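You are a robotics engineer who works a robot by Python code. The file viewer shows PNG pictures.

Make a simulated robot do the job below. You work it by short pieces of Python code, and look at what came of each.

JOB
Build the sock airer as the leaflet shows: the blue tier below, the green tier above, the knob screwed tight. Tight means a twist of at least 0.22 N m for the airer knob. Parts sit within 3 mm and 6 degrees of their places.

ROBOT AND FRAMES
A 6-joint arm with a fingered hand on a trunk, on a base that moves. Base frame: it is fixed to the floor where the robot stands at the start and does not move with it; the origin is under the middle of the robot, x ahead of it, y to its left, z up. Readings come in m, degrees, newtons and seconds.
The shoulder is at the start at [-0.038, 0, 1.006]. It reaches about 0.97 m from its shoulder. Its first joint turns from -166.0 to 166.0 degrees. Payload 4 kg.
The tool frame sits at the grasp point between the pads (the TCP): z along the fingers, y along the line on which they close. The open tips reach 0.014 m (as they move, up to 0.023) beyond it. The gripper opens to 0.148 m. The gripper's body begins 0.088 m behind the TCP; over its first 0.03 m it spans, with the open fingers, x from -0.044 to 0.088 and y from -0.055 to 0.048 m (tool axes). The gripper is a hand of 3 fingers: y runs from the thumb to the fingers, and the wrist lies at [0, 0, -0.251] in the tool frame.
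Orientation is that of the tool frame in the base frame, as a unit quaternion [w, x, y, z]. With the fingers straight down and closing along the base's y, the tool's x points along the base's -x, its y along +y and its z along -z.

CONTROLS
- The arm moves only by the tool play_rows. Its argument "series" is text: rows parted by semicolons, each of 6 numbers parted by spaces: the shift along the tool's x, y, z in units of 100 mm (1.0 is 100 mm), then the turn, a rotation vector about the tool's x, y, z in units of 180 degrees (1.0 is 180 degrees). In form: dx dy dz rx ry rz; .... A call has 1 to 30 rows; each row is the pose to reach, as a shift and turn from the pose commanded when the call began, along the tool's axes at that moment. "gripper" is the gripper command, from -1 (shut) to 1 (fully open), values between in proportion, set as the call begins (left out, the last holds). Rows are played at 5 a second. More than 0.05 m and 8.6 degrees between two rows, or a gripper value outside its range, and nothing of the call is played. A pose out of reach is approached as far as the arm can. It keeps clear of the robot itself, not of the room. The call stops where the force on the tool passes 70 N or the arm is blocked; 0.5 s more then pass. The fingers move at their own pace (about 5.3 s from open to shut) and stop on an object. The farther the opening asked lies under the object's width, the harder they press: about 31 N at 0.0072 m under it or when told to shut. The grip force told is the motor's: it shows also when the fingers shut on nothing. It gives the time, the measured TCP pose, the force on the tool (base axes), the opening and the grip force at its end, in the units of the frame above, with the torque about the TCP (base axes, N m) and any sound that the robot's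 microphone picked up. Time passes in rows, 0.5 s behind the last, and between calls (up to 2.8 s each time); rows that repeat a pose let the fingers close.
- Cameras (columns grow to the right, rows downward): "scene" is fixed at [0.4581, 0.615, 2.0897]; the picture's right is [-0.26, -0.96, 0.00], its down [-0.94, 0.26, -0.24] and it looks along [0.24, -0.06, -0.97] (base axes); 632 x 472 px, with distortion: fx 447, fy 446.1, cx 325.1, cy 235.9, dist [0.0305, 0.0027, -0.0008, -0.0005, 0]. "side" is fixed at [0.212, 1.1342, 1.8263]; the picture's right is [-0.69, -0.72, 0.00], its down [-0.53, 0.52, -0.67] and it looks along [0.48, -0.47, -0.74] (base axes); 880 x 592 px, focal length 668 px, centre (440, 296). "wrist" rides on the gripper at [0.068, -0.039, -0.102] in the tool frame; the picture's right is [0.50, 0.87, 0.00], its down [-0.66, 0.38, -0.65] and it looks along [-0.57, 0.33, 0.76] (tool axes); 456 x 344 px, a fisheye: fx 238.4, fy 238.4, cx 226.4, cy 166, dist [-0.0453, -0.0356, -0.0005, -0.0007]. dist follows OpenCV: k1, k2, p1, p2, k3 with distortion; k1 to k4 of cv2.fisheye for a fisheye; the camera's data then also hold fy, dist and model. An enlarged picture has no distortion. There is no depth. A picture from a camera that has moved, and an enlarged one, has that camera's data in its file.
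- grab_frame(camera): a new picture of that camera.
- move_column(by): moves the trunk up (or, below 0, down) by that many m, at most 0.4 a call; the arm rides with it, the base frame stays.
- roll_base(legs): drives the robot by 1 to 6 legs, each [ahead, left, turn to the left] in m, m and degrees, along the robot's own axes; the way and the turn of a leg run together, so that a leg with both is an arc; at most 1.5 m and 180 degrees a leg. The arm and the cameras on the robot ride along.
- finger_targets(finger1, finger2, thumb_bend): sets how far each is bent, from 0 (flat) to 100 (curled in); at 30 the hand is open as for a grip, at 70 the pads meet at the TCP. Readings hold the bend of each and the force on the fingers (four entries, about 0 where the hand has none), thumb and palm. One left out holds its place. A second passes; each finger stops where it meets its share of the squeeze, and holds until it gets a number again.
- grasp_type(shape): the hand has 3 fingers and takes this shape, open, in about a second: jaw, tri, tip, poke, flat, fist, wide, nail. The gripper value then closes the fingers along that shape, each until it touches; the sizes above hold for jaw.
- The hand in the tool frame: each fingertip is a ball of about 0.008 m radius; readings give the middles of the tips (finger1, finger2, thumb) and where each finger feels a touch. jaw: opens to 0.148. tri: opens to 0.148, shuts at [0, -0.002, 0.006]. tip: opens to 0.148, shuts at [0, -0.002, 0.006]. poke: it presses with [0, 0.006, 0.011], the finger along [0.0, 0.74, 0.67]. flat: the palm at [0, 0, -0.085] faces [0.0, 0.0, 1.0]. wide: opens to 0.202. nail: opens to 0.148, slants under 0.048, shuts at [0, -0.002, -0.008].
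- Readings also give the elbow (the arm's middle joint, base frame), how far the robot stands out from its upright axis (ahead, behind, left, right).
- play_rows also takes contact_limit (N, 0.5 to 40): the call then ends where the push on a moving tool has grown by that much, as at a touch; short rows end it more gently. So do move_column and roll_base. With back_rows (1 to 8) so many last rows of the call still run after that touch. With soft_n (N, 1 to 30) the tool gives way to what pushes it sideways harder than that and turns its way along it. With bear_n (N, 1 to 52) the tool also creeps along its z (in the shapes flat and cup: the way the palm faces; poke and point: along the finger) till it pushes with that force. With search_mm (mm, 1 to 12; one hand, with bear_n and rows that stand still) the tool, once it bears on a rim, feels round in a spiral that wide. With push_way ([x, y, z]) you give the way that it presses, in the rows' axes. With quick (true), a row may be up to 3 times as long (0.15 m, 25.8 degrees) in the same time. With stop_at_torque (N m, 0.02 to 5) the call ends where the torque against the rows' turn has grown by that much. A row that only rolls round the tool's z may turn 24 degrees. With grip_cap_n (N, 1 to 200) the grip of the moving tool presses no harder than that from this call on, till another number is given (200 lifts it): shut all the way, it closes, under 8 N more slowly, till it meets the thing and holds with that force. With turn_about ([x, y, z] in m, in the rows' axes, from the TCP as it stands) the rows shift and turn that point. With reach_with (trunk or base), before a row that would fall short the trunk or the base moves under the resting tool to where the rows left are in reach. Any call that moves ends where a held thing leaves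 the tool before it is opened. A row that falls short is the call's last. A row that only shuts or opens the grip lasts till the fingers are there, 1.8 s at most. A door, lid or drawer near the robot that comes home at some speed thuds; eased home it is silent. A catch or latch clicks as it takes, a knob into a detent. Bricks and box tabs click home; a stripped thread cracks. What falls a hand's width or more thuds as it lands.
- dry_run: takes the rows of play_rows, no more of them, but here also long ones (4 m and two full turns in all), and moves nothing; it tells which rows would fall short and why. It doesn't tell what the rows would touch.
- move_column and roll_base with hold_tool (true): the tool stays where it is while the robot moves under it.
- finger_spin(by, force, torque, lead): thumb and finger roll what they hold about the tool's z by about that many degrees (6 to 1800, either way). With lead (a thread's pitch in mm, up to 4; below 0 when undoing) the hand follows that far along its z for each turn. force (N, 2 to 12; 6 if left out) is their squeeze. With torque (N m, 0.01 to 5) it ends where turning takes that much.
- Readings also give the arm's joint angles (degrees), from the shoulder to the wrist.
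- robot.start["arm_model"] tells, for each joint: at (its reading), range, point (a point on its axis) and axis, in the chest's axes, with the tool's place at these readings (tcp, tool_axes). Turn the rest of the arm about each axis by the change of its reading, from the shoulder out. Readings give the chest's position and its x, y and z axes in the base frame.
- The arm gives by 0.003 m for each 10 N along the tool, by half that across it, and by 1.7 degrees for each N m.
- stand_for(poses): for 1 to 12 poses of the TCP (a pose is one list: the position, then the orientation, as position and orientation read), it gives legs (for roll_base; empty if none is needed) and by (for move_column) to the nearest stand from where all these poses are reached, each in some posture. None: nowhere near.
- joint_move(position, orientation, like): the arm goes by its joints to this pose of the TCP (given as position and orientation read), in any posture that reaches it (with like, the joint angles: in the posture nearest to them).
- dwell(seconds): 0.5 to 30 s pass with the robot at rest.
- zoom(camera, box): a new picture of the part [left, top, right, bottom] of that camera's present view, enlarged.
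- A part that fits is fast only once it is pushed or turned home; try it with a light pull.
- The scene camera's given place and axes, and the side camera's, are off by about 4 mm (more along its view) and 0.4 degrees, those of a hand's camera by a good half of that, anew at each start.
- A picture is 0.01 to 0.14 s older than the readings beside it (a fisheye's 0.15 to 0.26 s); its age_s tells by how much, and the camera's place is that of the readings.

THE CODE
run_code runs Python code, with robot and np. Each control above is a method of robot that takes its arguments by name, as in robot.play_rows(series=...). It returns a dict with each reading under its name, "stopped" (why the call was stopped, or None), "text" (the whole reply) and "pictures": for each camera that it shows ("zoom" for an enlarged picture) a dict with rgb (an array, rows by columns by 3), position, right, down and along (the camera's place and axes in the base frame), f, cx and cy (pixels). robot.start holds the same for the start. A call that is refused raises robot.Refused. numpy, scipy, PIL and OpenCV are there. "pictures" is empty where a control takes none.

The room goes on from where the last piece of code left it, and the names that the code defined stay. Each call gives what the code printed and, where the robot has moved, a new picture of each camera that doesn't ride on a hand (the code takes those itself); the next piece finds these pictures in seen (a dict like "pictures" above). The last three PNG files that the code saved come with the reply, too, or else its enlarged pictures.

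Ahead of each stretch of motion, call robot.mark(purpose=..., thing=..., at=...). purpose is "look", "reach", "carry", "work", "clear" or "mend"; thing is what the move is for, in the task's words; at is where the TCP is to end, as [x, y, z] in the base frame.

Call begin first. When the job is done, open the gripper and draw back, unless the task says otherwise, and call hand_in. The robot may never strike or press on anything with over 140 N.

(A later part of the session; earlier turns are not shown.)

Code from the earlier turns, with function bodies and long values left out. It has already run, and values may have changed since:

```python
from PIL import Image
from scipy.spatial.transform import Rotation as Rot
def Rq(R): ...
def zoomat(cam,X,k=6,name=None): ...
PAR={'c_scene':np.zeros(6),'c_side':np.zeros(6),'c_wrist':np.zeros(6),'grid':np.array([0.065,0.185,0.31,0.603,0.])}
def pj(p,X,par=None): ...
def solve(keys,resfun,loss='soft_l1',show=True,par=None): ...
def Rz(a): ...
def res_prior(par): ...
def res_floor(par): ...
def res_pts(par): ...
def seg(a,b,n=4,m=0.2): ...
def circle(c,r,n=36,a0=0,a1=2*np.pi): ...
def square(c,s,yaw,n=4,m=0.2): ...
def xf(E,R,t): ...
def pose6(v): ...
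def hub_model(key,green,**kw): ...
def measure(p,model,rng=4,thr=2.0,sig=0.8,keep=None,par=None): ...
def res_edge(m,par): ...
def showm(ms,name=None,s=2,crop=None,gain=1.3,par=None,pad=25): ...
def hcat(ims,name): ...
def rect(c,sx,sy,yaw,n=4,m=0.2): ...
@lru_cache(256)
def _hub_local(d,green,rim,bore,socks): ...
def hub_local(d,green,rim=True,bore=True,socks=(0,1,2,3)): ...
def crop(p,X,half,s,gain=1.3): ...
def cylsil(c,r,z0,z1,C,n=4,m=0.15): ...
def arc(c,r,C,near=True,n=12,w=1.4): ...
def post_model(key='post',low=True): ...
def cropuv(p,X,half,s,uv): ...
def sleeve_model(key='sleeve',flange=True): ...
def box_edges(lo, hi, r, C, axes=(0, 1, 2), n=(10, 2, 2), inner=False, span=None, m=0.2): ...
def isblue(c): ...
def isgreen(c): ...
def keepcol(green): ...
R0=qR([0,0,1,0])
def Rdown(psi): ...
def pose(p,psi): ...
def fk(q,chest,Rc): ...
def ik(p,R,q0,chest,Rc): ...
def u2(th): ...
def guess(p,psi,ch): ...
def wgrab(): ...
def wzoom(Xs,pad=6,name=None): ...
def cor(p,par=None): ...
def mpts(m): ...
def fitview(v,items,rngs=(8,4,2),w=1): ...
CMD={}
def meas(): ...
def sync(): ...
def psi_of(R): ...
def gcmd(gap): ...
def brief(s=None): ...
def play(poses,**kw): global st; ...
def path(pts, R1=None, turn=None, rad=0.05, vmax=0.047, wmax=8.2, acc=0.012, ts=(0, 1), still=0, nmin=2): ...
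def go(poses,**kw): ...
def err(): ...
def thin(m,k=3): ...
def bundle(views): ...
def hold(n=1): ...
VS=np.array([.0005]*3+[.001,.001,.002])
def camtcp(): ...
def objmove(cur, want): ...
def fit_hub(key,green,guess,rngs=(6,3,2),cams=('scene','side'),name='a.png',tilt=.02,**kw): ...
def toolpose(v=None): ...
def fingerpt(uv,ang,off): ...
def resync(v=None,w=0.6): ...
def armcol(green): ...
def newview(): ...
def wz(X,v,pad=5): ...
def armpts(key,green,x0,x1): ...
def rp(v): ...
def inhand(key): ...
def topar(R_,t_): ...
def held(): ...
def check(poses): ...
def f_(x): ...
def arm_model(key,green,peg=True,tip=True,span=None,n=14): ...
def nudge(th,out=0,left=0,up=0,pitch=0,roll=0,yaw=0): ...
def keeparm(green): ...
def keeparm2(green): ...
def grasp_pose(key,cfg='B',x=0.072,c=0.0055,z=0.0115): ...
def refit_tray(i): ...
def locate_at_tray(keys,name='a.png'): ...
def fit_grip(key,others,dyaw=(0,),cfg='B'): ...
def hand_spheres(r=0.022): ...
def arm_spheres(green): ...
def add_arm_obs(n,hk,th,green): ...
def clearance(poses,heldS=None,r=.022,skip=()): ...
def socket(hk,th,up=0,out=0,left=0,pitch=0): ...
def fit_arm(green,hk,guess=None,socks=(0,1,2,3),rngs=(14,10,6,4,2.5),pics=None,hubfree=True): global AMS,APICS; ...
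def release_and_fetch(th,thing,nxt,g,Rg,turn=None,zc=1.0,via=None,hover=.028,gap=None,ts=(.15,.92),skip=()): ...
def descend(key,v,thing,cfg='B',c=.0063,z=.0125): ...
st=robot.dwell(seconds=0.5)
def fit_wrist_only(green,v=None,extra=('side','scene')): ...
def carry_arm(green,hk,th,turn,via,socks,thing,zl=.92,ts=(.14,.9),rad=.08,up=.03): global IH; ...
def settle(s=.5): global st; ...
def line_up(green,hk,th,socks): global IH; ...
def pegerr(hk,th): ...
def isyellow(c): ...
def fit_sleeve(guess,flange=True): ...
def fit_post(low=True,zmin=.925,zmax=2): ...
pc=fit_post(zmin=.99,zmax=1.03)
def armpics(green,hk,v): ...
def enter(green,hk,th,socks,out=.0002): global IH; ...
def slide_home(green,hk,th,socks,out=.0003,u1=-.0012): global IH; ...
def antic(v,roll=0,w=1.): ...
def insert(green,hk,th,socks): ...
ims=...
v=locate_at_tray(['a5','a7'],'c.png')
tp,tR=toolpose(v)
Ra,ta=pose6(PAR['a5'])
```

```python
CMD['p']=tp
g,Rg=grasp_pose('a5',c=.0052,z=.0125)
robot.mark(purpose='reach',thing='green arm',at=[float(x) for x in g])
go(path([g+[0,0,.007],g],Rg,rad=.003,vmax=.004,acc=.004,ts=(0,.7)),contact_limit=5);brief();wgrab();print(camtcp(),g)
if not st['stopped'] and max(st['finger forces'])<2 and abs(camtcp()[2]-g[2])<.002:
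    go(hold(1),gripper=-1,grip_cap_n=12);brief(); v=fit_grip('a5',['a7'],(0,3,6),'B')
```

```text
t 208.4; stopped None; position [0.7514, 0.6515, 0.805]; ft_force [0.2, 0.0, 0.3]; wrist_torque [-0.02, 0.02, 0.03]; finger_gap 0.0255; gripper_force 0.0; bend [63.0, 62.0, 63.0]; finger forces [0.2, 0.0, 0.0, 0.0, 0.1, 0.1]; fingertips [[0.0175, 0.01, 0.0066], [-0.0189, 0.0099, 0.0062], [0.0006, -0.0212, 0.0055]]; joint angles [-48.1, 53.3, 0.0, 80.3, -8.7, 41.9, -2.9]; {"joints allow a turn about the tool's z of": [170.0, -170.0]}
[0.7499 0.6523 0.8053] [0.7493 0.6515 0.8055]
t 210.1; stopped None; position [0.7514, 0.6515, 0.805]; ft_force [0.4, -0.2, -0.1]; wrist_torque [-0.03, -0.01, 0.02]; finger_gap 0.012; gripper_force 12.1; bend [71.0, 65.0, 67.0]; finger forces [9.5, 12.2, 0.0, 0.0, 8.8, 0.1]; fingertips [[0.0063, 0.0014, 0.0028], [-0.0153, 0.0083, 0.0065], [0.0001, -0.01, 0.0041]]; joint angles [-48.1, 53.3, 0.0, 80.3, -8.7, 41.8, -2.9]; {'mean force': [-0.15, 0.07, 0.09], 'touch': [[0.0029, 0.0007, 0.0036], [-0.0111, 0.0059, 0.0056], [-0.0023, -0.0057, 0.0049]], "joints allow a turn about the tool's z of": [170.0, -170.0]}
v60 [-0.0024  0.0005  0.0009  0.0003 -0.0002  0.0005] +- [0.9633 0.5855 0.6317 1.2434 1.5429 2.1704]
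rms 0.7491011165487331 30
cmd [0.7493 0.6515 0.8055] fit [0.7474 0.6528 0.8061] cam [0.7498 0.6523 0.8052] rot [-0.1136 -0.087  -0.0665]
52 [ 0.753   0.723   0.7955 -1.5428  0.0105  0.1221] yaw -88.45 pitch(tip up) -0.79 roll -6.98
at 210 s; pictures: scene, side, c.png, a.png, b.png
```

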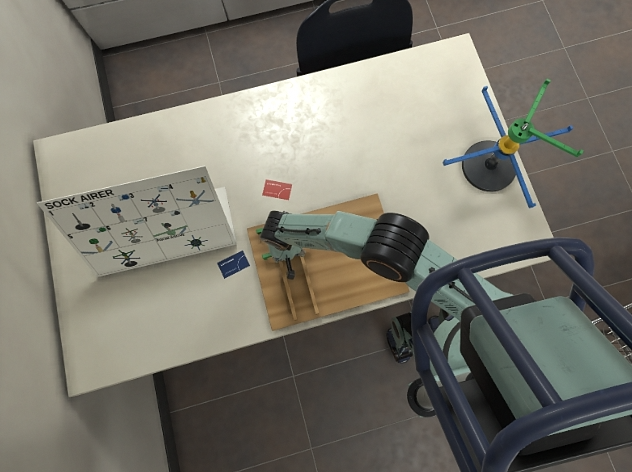

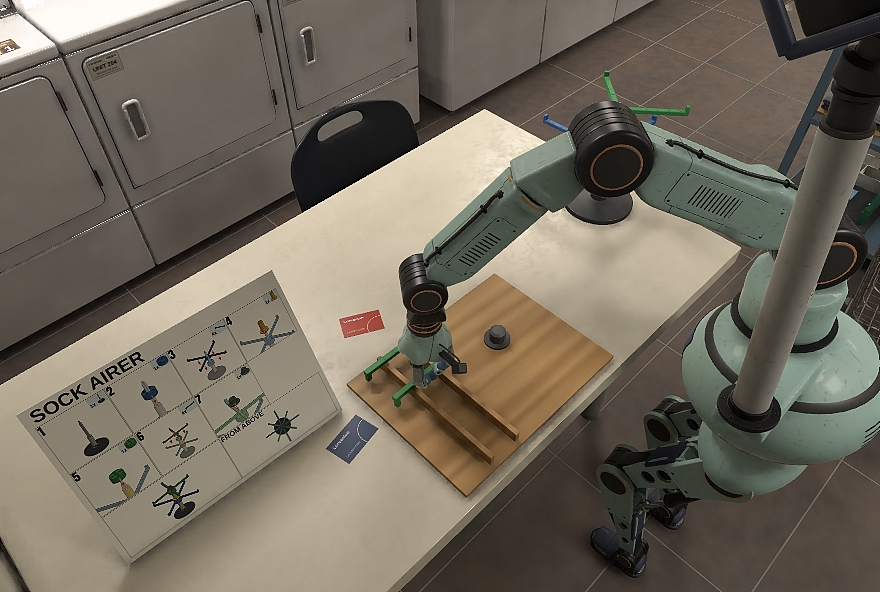

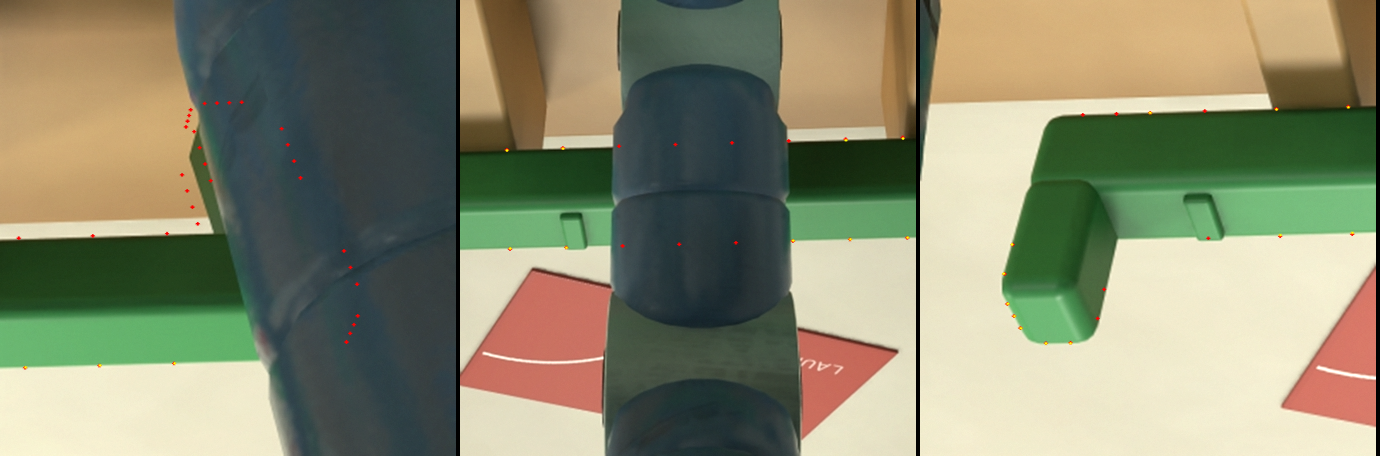

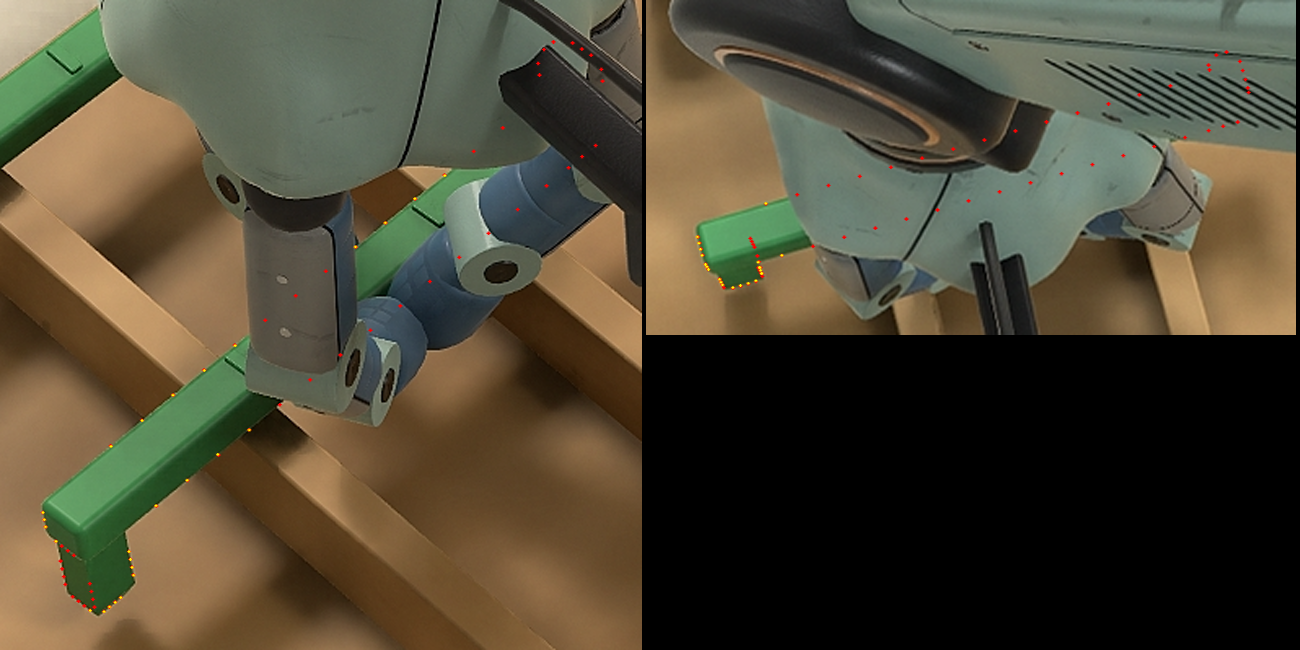

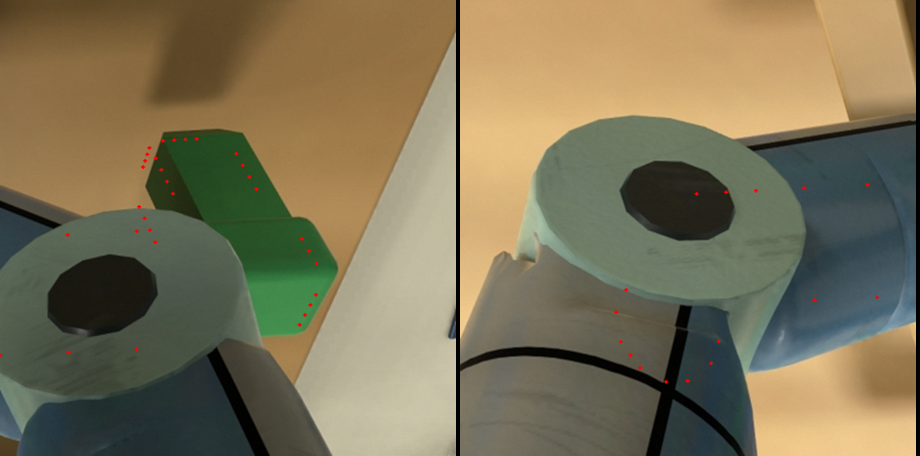

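```python
def joint_grip(others,gr=1,extra=()):
    L=.135;v=newview();wgrab();Ra,ta=pose6(PAR['ah']);gp=ta+Ra@[.072,0,.005];g0=PAR['ah'].copy()
    items=[(q,arm_model('ah',gr),keeparm(gr)) for q in [zoomat('side',gp,6),zoomat('scene',gp,6),wz(armpts('ah',gr,-.007,.01),v,14),wz(armpts('ah',gr,.04,.11),v,10)]]
    for key in others:
        for x0,x1 in((-.007,.02),(.05,.1),(L-.03,L)): items.append((wz(armpts(key,gr,x0,x1),v),arm_model(key,gr),keeparm(gr)))
    for X,m,k in extra: items.append((wz(X,v),m,k))
    for rng in(16,10,6,4,2.5):
        ms=[measure(p,m,rng if p.get('_v') else min(rng,5),keep=k) for p,m,k in items]
        for m in ms[2:]: m['sd']=1.5
        solve(['ah',v],lambda par:[res_edge(m,par) for m in ms]+[par[v]/VS,(par['ah']-g0)/[.003,.003,.003,.05,.05,.1]],show=rng==2.5,loss='cauchy')
    tp,tR=toolpose(v);Ra,ta=pose6(PAR['ah']);print(rp(PAR['ah']),'tool',tp,'in hand',tR.T@(ta-tp)*1000,Rot.from_matrix(R0@tR.T@Ra).as_euler('ZYX',degrees=True))
    hcat([showm([m],None,650,True) for m in ms[:2]],'a.png');hcat([showm([m],None,1) for m in ms[2:4]+ms[-1:]],'b.png');return v
v=joint_grip(['a7'])
h0=PAR['hg'].copy();q=zoomat('scene',PAR['hg'][:3],6);hm=hub_model('hg',1,bore=False,socks=(1,2))
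for rng in(5,2.5):
    m=measure(q,hm,rng,keep=keepcol(1));solve(['hg'],lambda par:[res_edge(m,par),(par['hg']-h0)/[.001,.001,.0001,.03,.01,.01]],loss='cauchy')
```

```text
ah [ 0.7531  0.7229  0.7953 -1.5436  0.0093  0.1235] +- [0.0989 0.0582 0.1782 3.5102 4.5076 5.3535]
v61 [-0.0004 -0.0001 -0.0002 -0.0004  0.0003 -0.0005] +- [0.1625 0.288  0.1887 0.9354 0.9991 1.3662]
rms 0.7034466051547896 98
yaw -88.49 pitch(tip up) -0.72 roll -7.06 tool [0.7494 0.6521 0.805 ] in hand [35.1904 61.5666  9.5338] [-55.722    0.8759  -7.1127]
hg [ 0.8583 -0.0292  1.0129 -0.781   0.0303  0.0198] +- [0.0687 0.0807 0.0997 3.9703 4.2753 4.298 ]
rms 1.3904305929423437 68
hg [ 0.8583 -0.0292  1.0129 -0.781   0.0302  0.0199] +- [0.0684 0.0807 0.0997 3.9761 4.2897 4.288 ]
rms 0.5016828435245296 68
at 210 s; pictures: a.png, b.png
```

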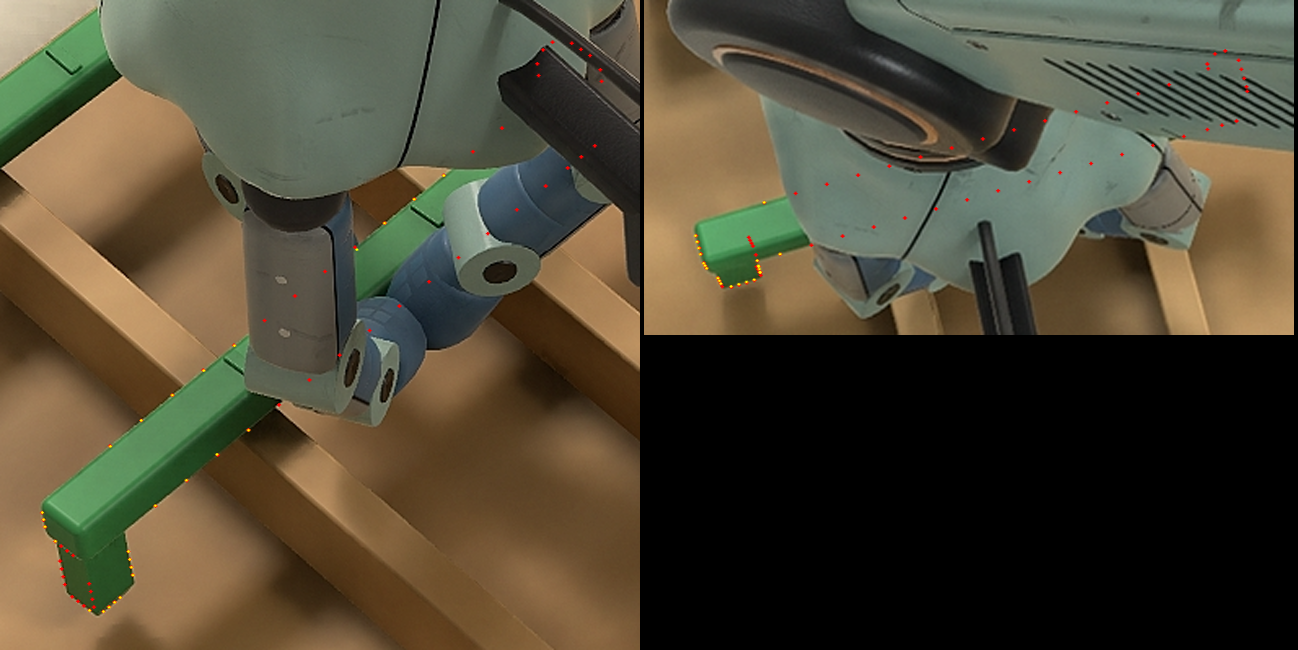

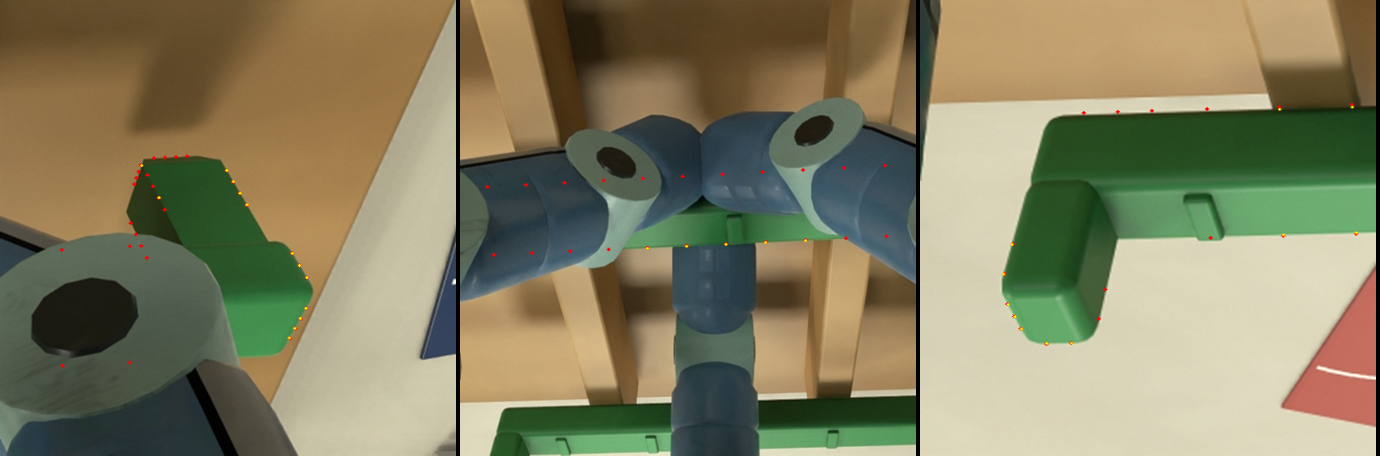

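```python
CMD['p']=toolpose(v)[0]; antic(v,roll=1.5)
carry_arm(1,'hg',135,-135,[[.76,.32,1.09]],(1,2),'green arm',zl=.93,rad=.07)
```

```text
anticipated yaw change -2.58
rows 27 min [-49.   6.   0.  81.  -8.  42.  -3.] max [ 18.  52.   0. 107.  -3.  67.  60.] err 0.0
clearance {'post': (8, 25), 'hubg': (13, 25), 'g315': (29, 25), 'g225': (17, 25)} of 27
t 216.5; stopped None; position [0.7969, 0.0393, 1.0565]; ft_force [0.3, -0.1, -0.2]; wrist_torque [-0.05, 0.0, 0.02]; finger_gap 0.0107; gripper_force 12.4; bend [71.0, 64.0, 68.0]; finger forces [10.1, 12.6, 0.0, 0.0, 9.4, 0.0]; fingertips [[0.0068, 0.0006, 0.0044], [-0.0156, 0.0083, 0.0056], [-0.0001, -0.0088, 0.0043]]; joint angles [18.6, 16.2, 0.0, 98.3, -4.0, 64.3, 59.5]; {'mean force': [-0.34, -0.04, 0.03], 'touch': [[0.0018, 0.0011, 0.0039], [-0.0123, 0.0052, 0.0061], [-0.0017, -0.0057, 0.0044]]}
ah [ 0.8399 -0.0152  1.044   2.3414  0.0101  0.0537] +- [0.1506 0.2094 0.2402 1.5059 4.0018 4.1772]
v62 [-0.0002  0.0011 -0.0001  0.0009  0.001  -0.0011] +- [0.4361 0.3909 0.3156 1.9679 2.1208 2.2329]
hg [ 0.8582 -0.0292  1.0129 -0.7797  0.0293  0.0162] +- [0.1479 0.2614 0.1847 4.1232 4.2959 3.9934]
rms 0.9349704551347223 196
yaw 134.11 pitch(tip up) 2.56 roll 1.80 [32, 27, 23, 6] tool-cmd [-1.4016  0.9156  1.4119]
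in hand [30.6014 64.6869 11.0972] [-59.5095   0.0221  -6.2852]
peg end vs socket (out, left, up) mm [ 4.5579  3.4209 12.457 ] rot deg [ 2.2988 -0.7333 -1.2148] seat gap 30.537225955117986
at 217 s; pictures: scene, side, a.png, b.png
```

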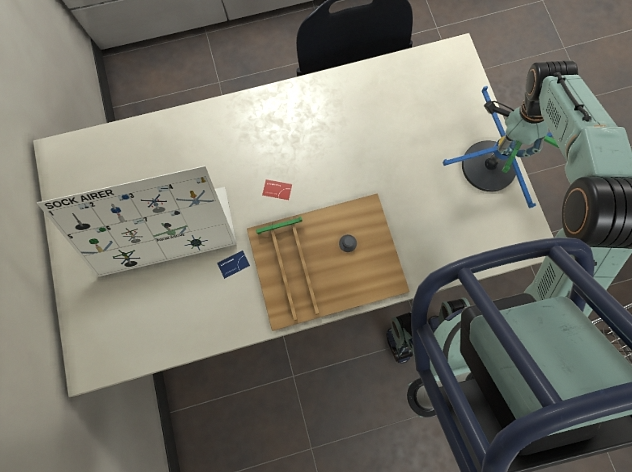

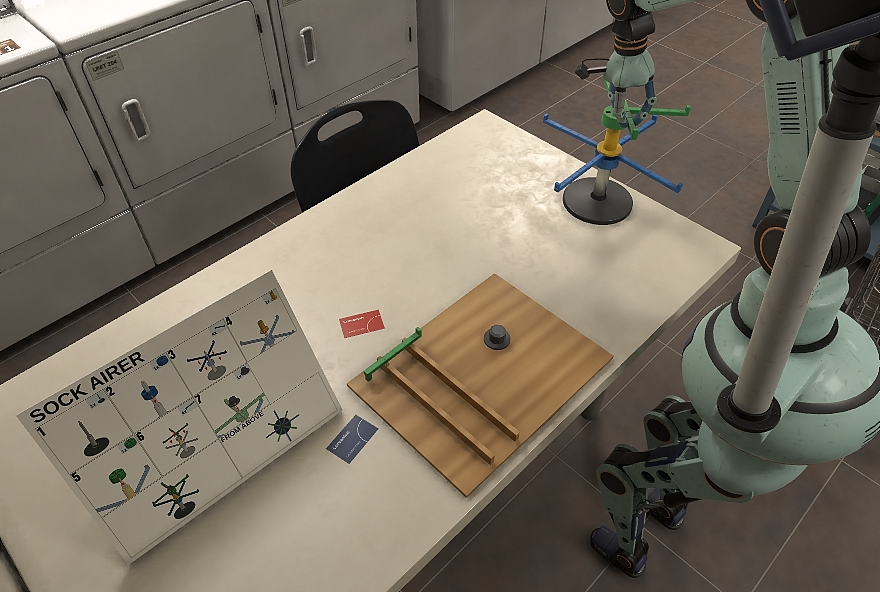

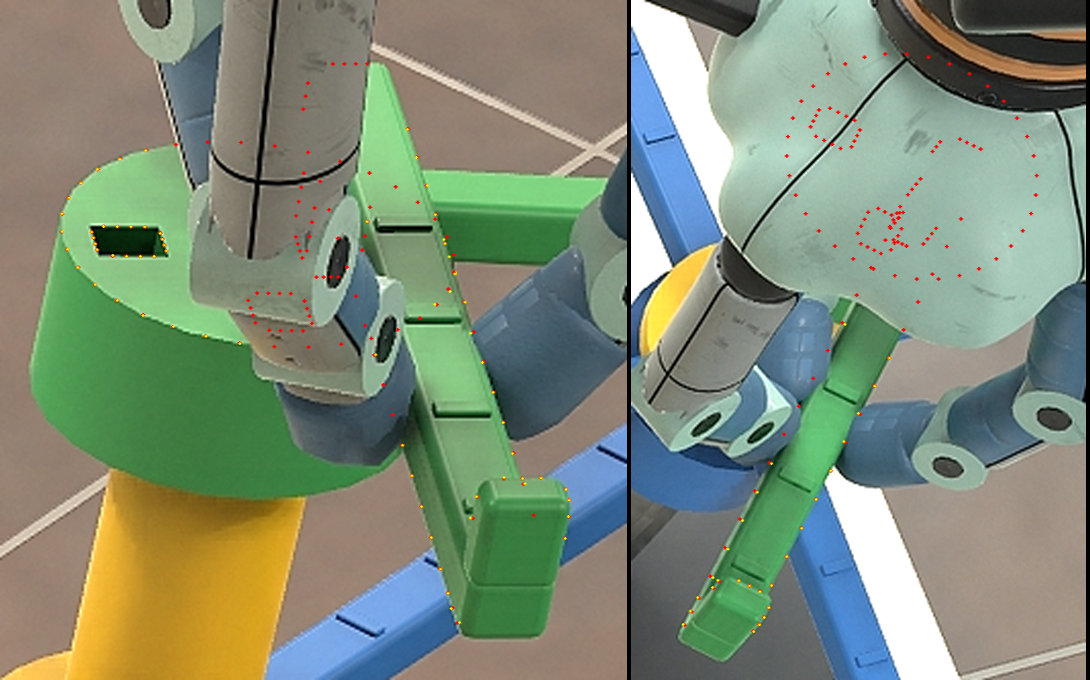

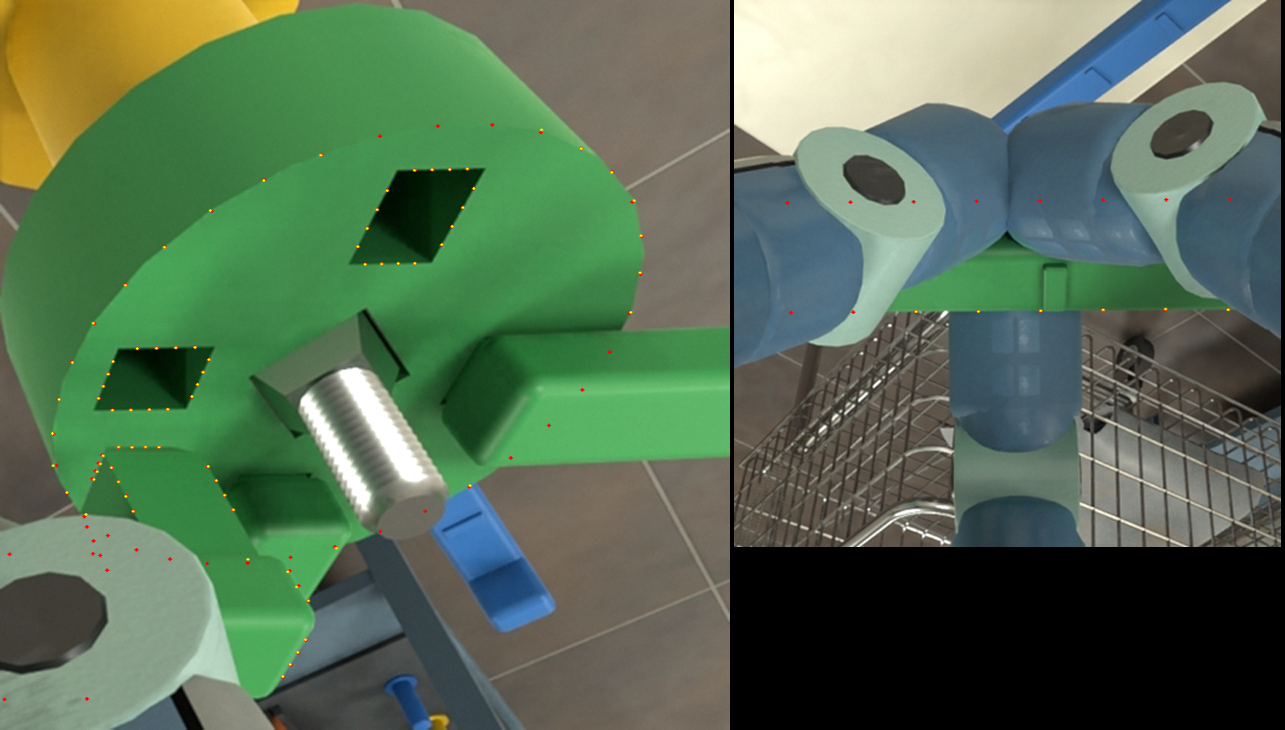

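```python
ok=insert(1,'hg',135,(1,2));print(ok)
```

```text
anticipated yaw change 1.21
t 218.4; stopped None; position [0.801, 0.0382, 1.0481]; ft_force [0.4, 0.8, -0.6]; wrist_torque [0.04, 0.0, 0.01]; finger_gap 0.0107; gripper_force 12.0; bend [71.0, 64.0, 68.0]; finger forces [10.0, 12.5, 0.0, 0.0, 9.3, 0.0]; fingertips [[0.0059, 0.0015, 0.0041], [-0.0156, 0.0083, 0.0056], [-0.0001, -0.0088, 0.0043]]; joint angles [19.4, 16.2, 0.0, 99.7, -2.2, 60.9, 58.0]; {'mean force': [0.08, -0.04, -0.12], 'touch': [[0.0018, 0.0018, 0.0043], [-0.0125, 0.0064, 0.0062], [-0.0016, -0.0046, 0.0037]]}
ah [ 0.8448 -0.0162  1.0366  2.3417  0.0251  0.0113] +- [0.1622 0.2215 0.2719 1.6462 3.9598 4.1486]
v63 [ 0.      0.0001 -0.0001  0.0004  0.0004  0.0006] +- [0.3267 0.3281 0.2833 1.4201 1.4382 1.8909]
hg [ 0.8583 -0.0293  1.0128 -0.7797  0.0287  0.0154] +- [0.1626 0.2946 0.1995 4.2047 4.6586 4.3538]
rms 0.7474989761261919 171
yaw 134.17 pitch(tip up) 1.49 roll -0.54 [29, 21, 23, 6] tool-cmd [-0.0956  1.5846  0.9925]
in hand [30.5043 64.5612 11.0835] [-59.5608   0.0218  -6.3148]
peg end vs socket (out, left, up) mm [-0.0592 -0.1044  5.1717] rot deg [-0.0243  0.3074 -1.1591] seat gap 23.16125022297033
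anticipated yaw change 0.88
peg end vs socket (out, left, up) mm [-0.0345 -1.1937  5.0515] rot deg [-0.0232  0.2105 -0.2818] seat gap 23.05148079407493
t 219.6; stopped None; position [0.8003, 0.0372, 1.0396]; ft_force [-1.1, -0.4, 0.6]; wrist_torque [-0.02, -0.02, -0.01]; finger_gap 0.0106; gripper_force 12.2; bend [71.0, 65.0, 68.0]; finger forces [10.7, 11.8, 0.0, 0.0, 9.3, 0.0]; fingertips [[0.0057, 0.0011, 0.0039], [-0.0166, 0.0085, 0.0055], [-0.0001, -0.0088, 0.0043]]; joint angles [19.4, 16.6, 0.0, 100.6, -2.3, 59.5, 58.0]; {'touch': [[0.0018, 0.0002, 0.0043], [-0.0101, 0.0062, 0.0065], [-0.0012, -0.0052, 0.004]], "joints allow a turn about the tool's z of": [110.0, -230.0]}
ah [ 0.8459 -0.0146  1.0322  2.3855 -0.0136 -0.0341] +- [0.1577 0.2252 0.2849 1.6282 5.0073 4.5505]
v64 [-0.0011  0.0001  0.0019  0.0001  0.0002 -0.0005] +- [0.3406 0.3404 0.3169 1.3736 1.407  2.0533]
hg [ 0.8579 -0.0287  1.0129 -0.7833  0.0031  0.0101] +- [0.1666 0.3003 0.2132 4.5101 3.6604 4.448 ]
rms 1.0459501707470378 171
yaw 136.67 pitch(tip up) -1.96 roll -0.78 [30, 23, 23, 6] tool-cmd [-0.5729  1.7976 -0.1476]
in hand [33.3322 63.306   6.3195] [-57.4106   3.6936  -6.4888]
peg end vs socket (out, left, up) mm [-1.6099 -1.7649  1.2284] rot deg [-1.0759  2.4856  1.5608] seat gap 19.19250699706332
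False
at 220 s; pictures: scene, side, a.png, b.png
```

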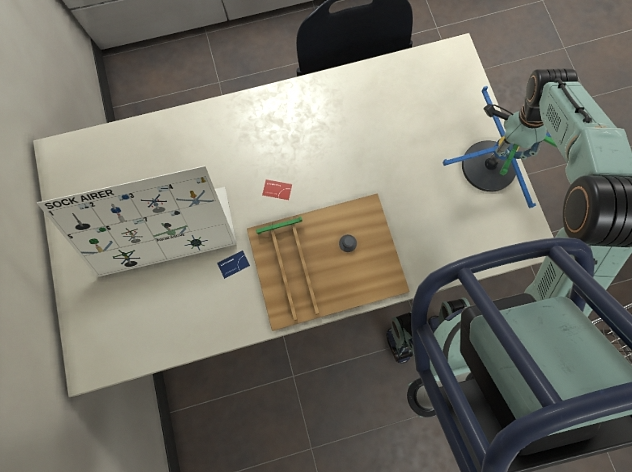

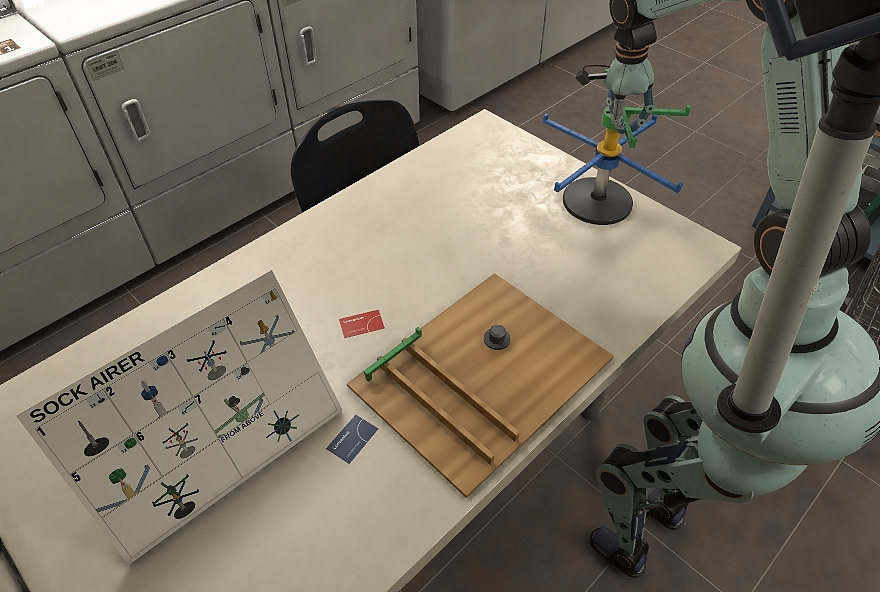

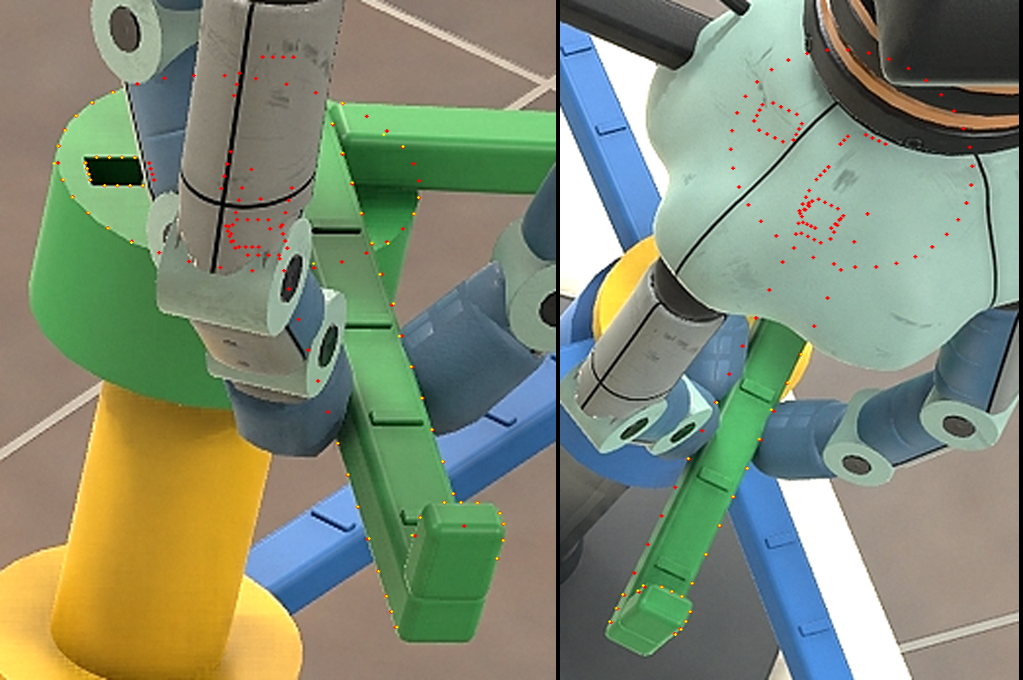

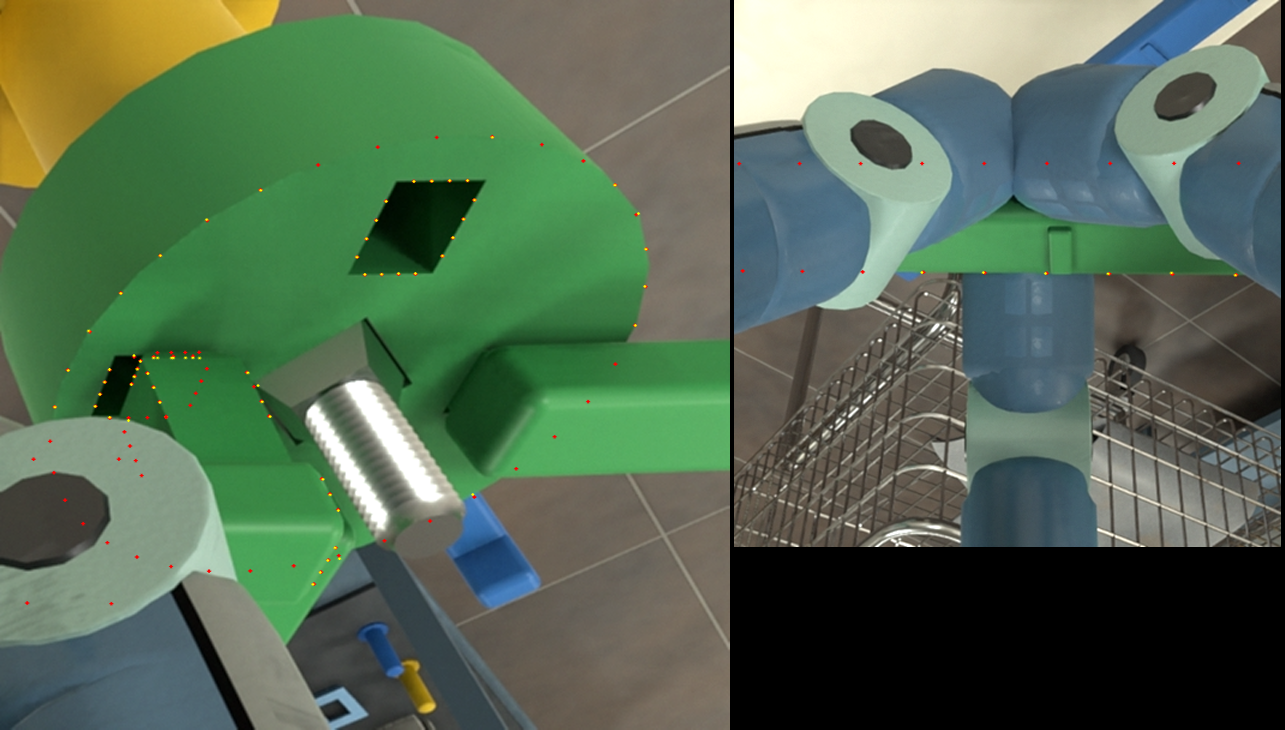

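```python
fit_arm(1,'hg',PAR['ah'],socks=(1,),rngs=(8,6,4,2.5));pegerr('hg',135)
q=APICS[2];Image.fromarray(np.clip(q['rgb']*1.8,0,255).astype(np.uint8)).resize((1100,1100),Image.BICUBIC).save('c.png')
```

```text
ah [ 0.8464 -0.0145  1.0335  2.3907 -0.0304 -0.0338] +- [0.1787 0.2435 0.3574 1.708  4.7404 5.1913]
v65 [-0.0013  0.0004  0.0021  0.0002  0.0002  0.0008] +- [0.3896 0.4323 0.4141 1.4504 1.4593 2.4332]
hg [ 0.8579 -0.0287  1.0127 -0.782   0.0074  0.0036] +- [0.2207 0.4053 0.2755 4.9305 5.505  5.1663]
rms 0.8932214032538012 147
yaw 136.97 pitch(tip up) -2.61 roll -0.05 [29, 23, 11, 5] tool-cmd [-0.737   1.9756  0.0623]
in hand [33.8261 63.6294  5.2704] [-57.2468   4.3655  -5.749 ]
peg end vs socket (out, left, up) mm [-2.1761 -2.0382  2.6323] rot deg [0.0748 3.0472 1.7848] seat gap 20.60228249652951
at 220 s; pictures: a.png, b.png, c.png
```

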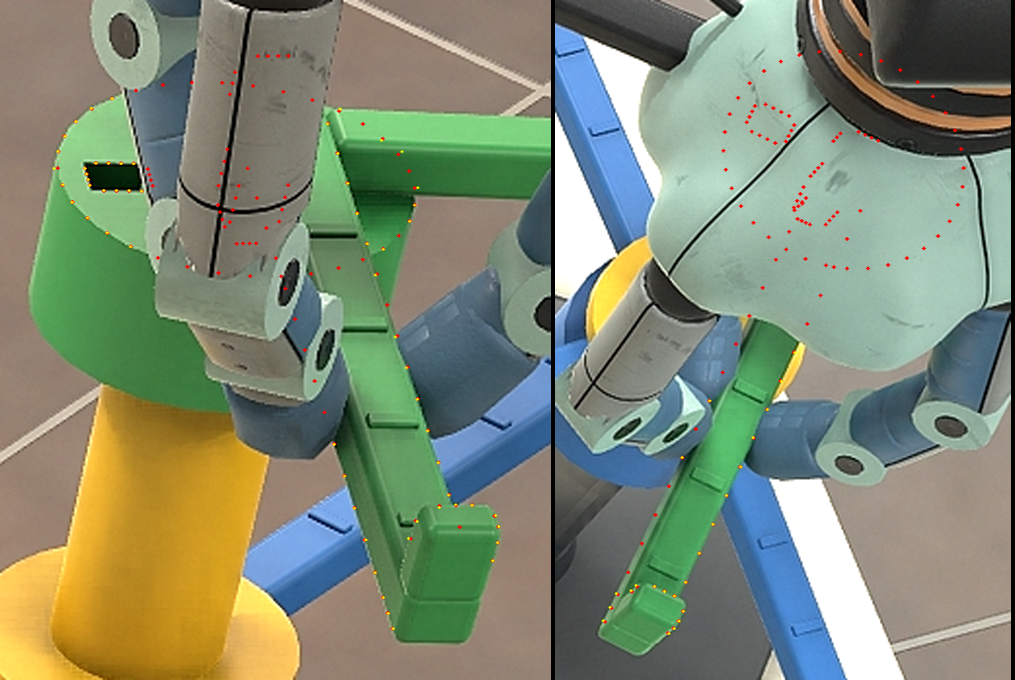

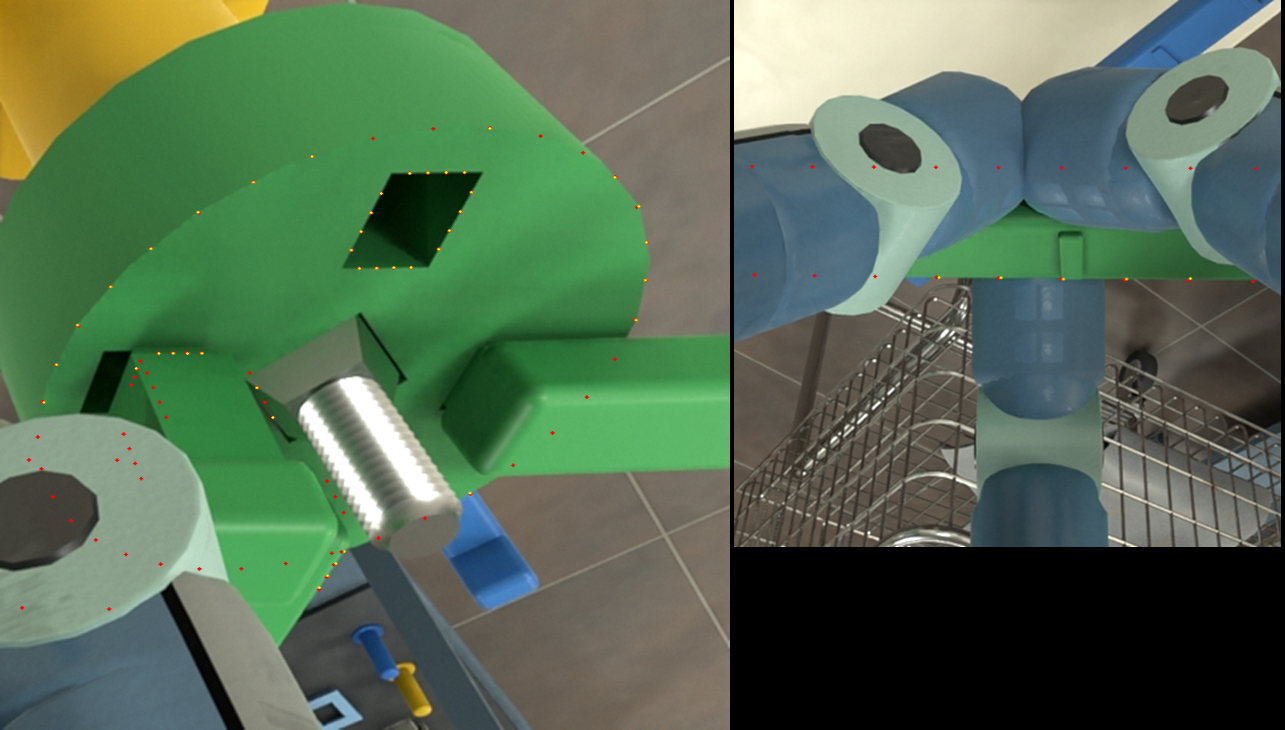

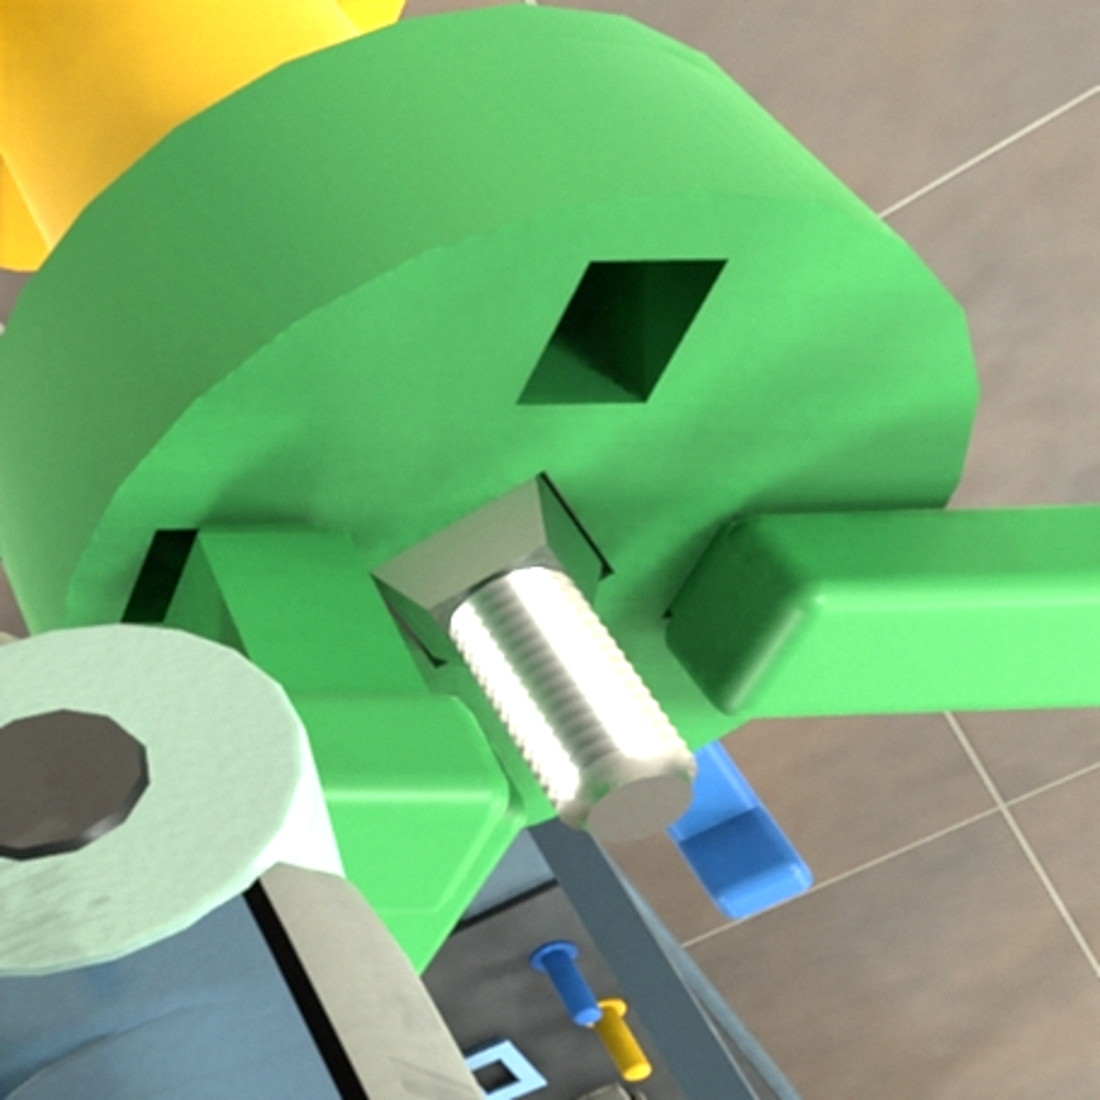

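```python
p,R=nudge(135,.9,.2,2.8,1.5,0,-1.0)
robot.mark(purpose='mend',thing='green arm',at=[float(x) for x in p])
IH=inhand('ah')
go(path([p],R,nmin=2,still=1),contact_limit=3);brief()
fit_arm(1,'hg',socket('hg',135,.019),socks=(1,),rngs=(14,10,6,4,2.5));pegerr('hg',135)
q=APICS[2];Image.fromarray(np.clip(q['rgb']*1.8,0,255).astype(np.uint8)).resize((900,900),Image.BICUBIC).save('c.png')
```

```text
t 220.5; stopped None; position [0.8001, 0.0382, 1.0426]; ft_force [-0.6, 0.0, -0.3]; wrist_torque [-0.05, 0.0, 0.0]; finger_gap 0.0107; gripper_force 11.8; bend [71.0, 65.0, 68.0]; finger forces [10.6, 12.2, 0.0, 0.0, 9.6, 0.0]; fingertips [[0.0057, 0.0011, 0.0039], [-0.0166, 0.0085, 0.0055], [-0.0001, -0.0088, 0.0043]]; joint angles [19.8, 17.3, 0.0, 99.0, -1.5, 62.1, 57.8]; {'touch': [[0.0015, 0.0012, 0.0042], [-0.0112, 0.0063, 0.0061], [-0.0018, -0.0054, 0.0037]], "joints allow a turn about the tool's z of": [110.0, -230.0]}
ah [ 0.8432 -0.0153  1.0313  2.3621  0.023   0.0071] +- [0.176  0.2173 0.2893 1.5807 4.8829 4.5319]
v66 [-0.0011 -0.0003  0.0024 -0.0004 -0.0001 -0.0065] +- [0.4463 0.359  0.4196 1.5631 1.4395 2.9184]
hg [ 0.8577 -0.0293  1.0128 -0.782   0.0273 -0.0024] +- [0.1851 0.3295 0.2245 5.0931 3.5768 4.0564]
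rms 0.8308134271952735 162
yaw 135.34 pitch(tip up) 1.21 roll -0.65 [30, 25, 15, 5] tool-cmd [-0.4442  2.0519  0.6941]
in hand [32.7109 63.8623  8.8487] [-57.4967   2.2438  -6.5299]
peg end vs socket (out, left, up) mm [1.0209 0.0417 0.1618] rot deg [ 0.5612 -0.2119  0.1338] seat gap 18.173510870038932
at 221 s; pictures: scene, side, a.png, b.png, c.png
```

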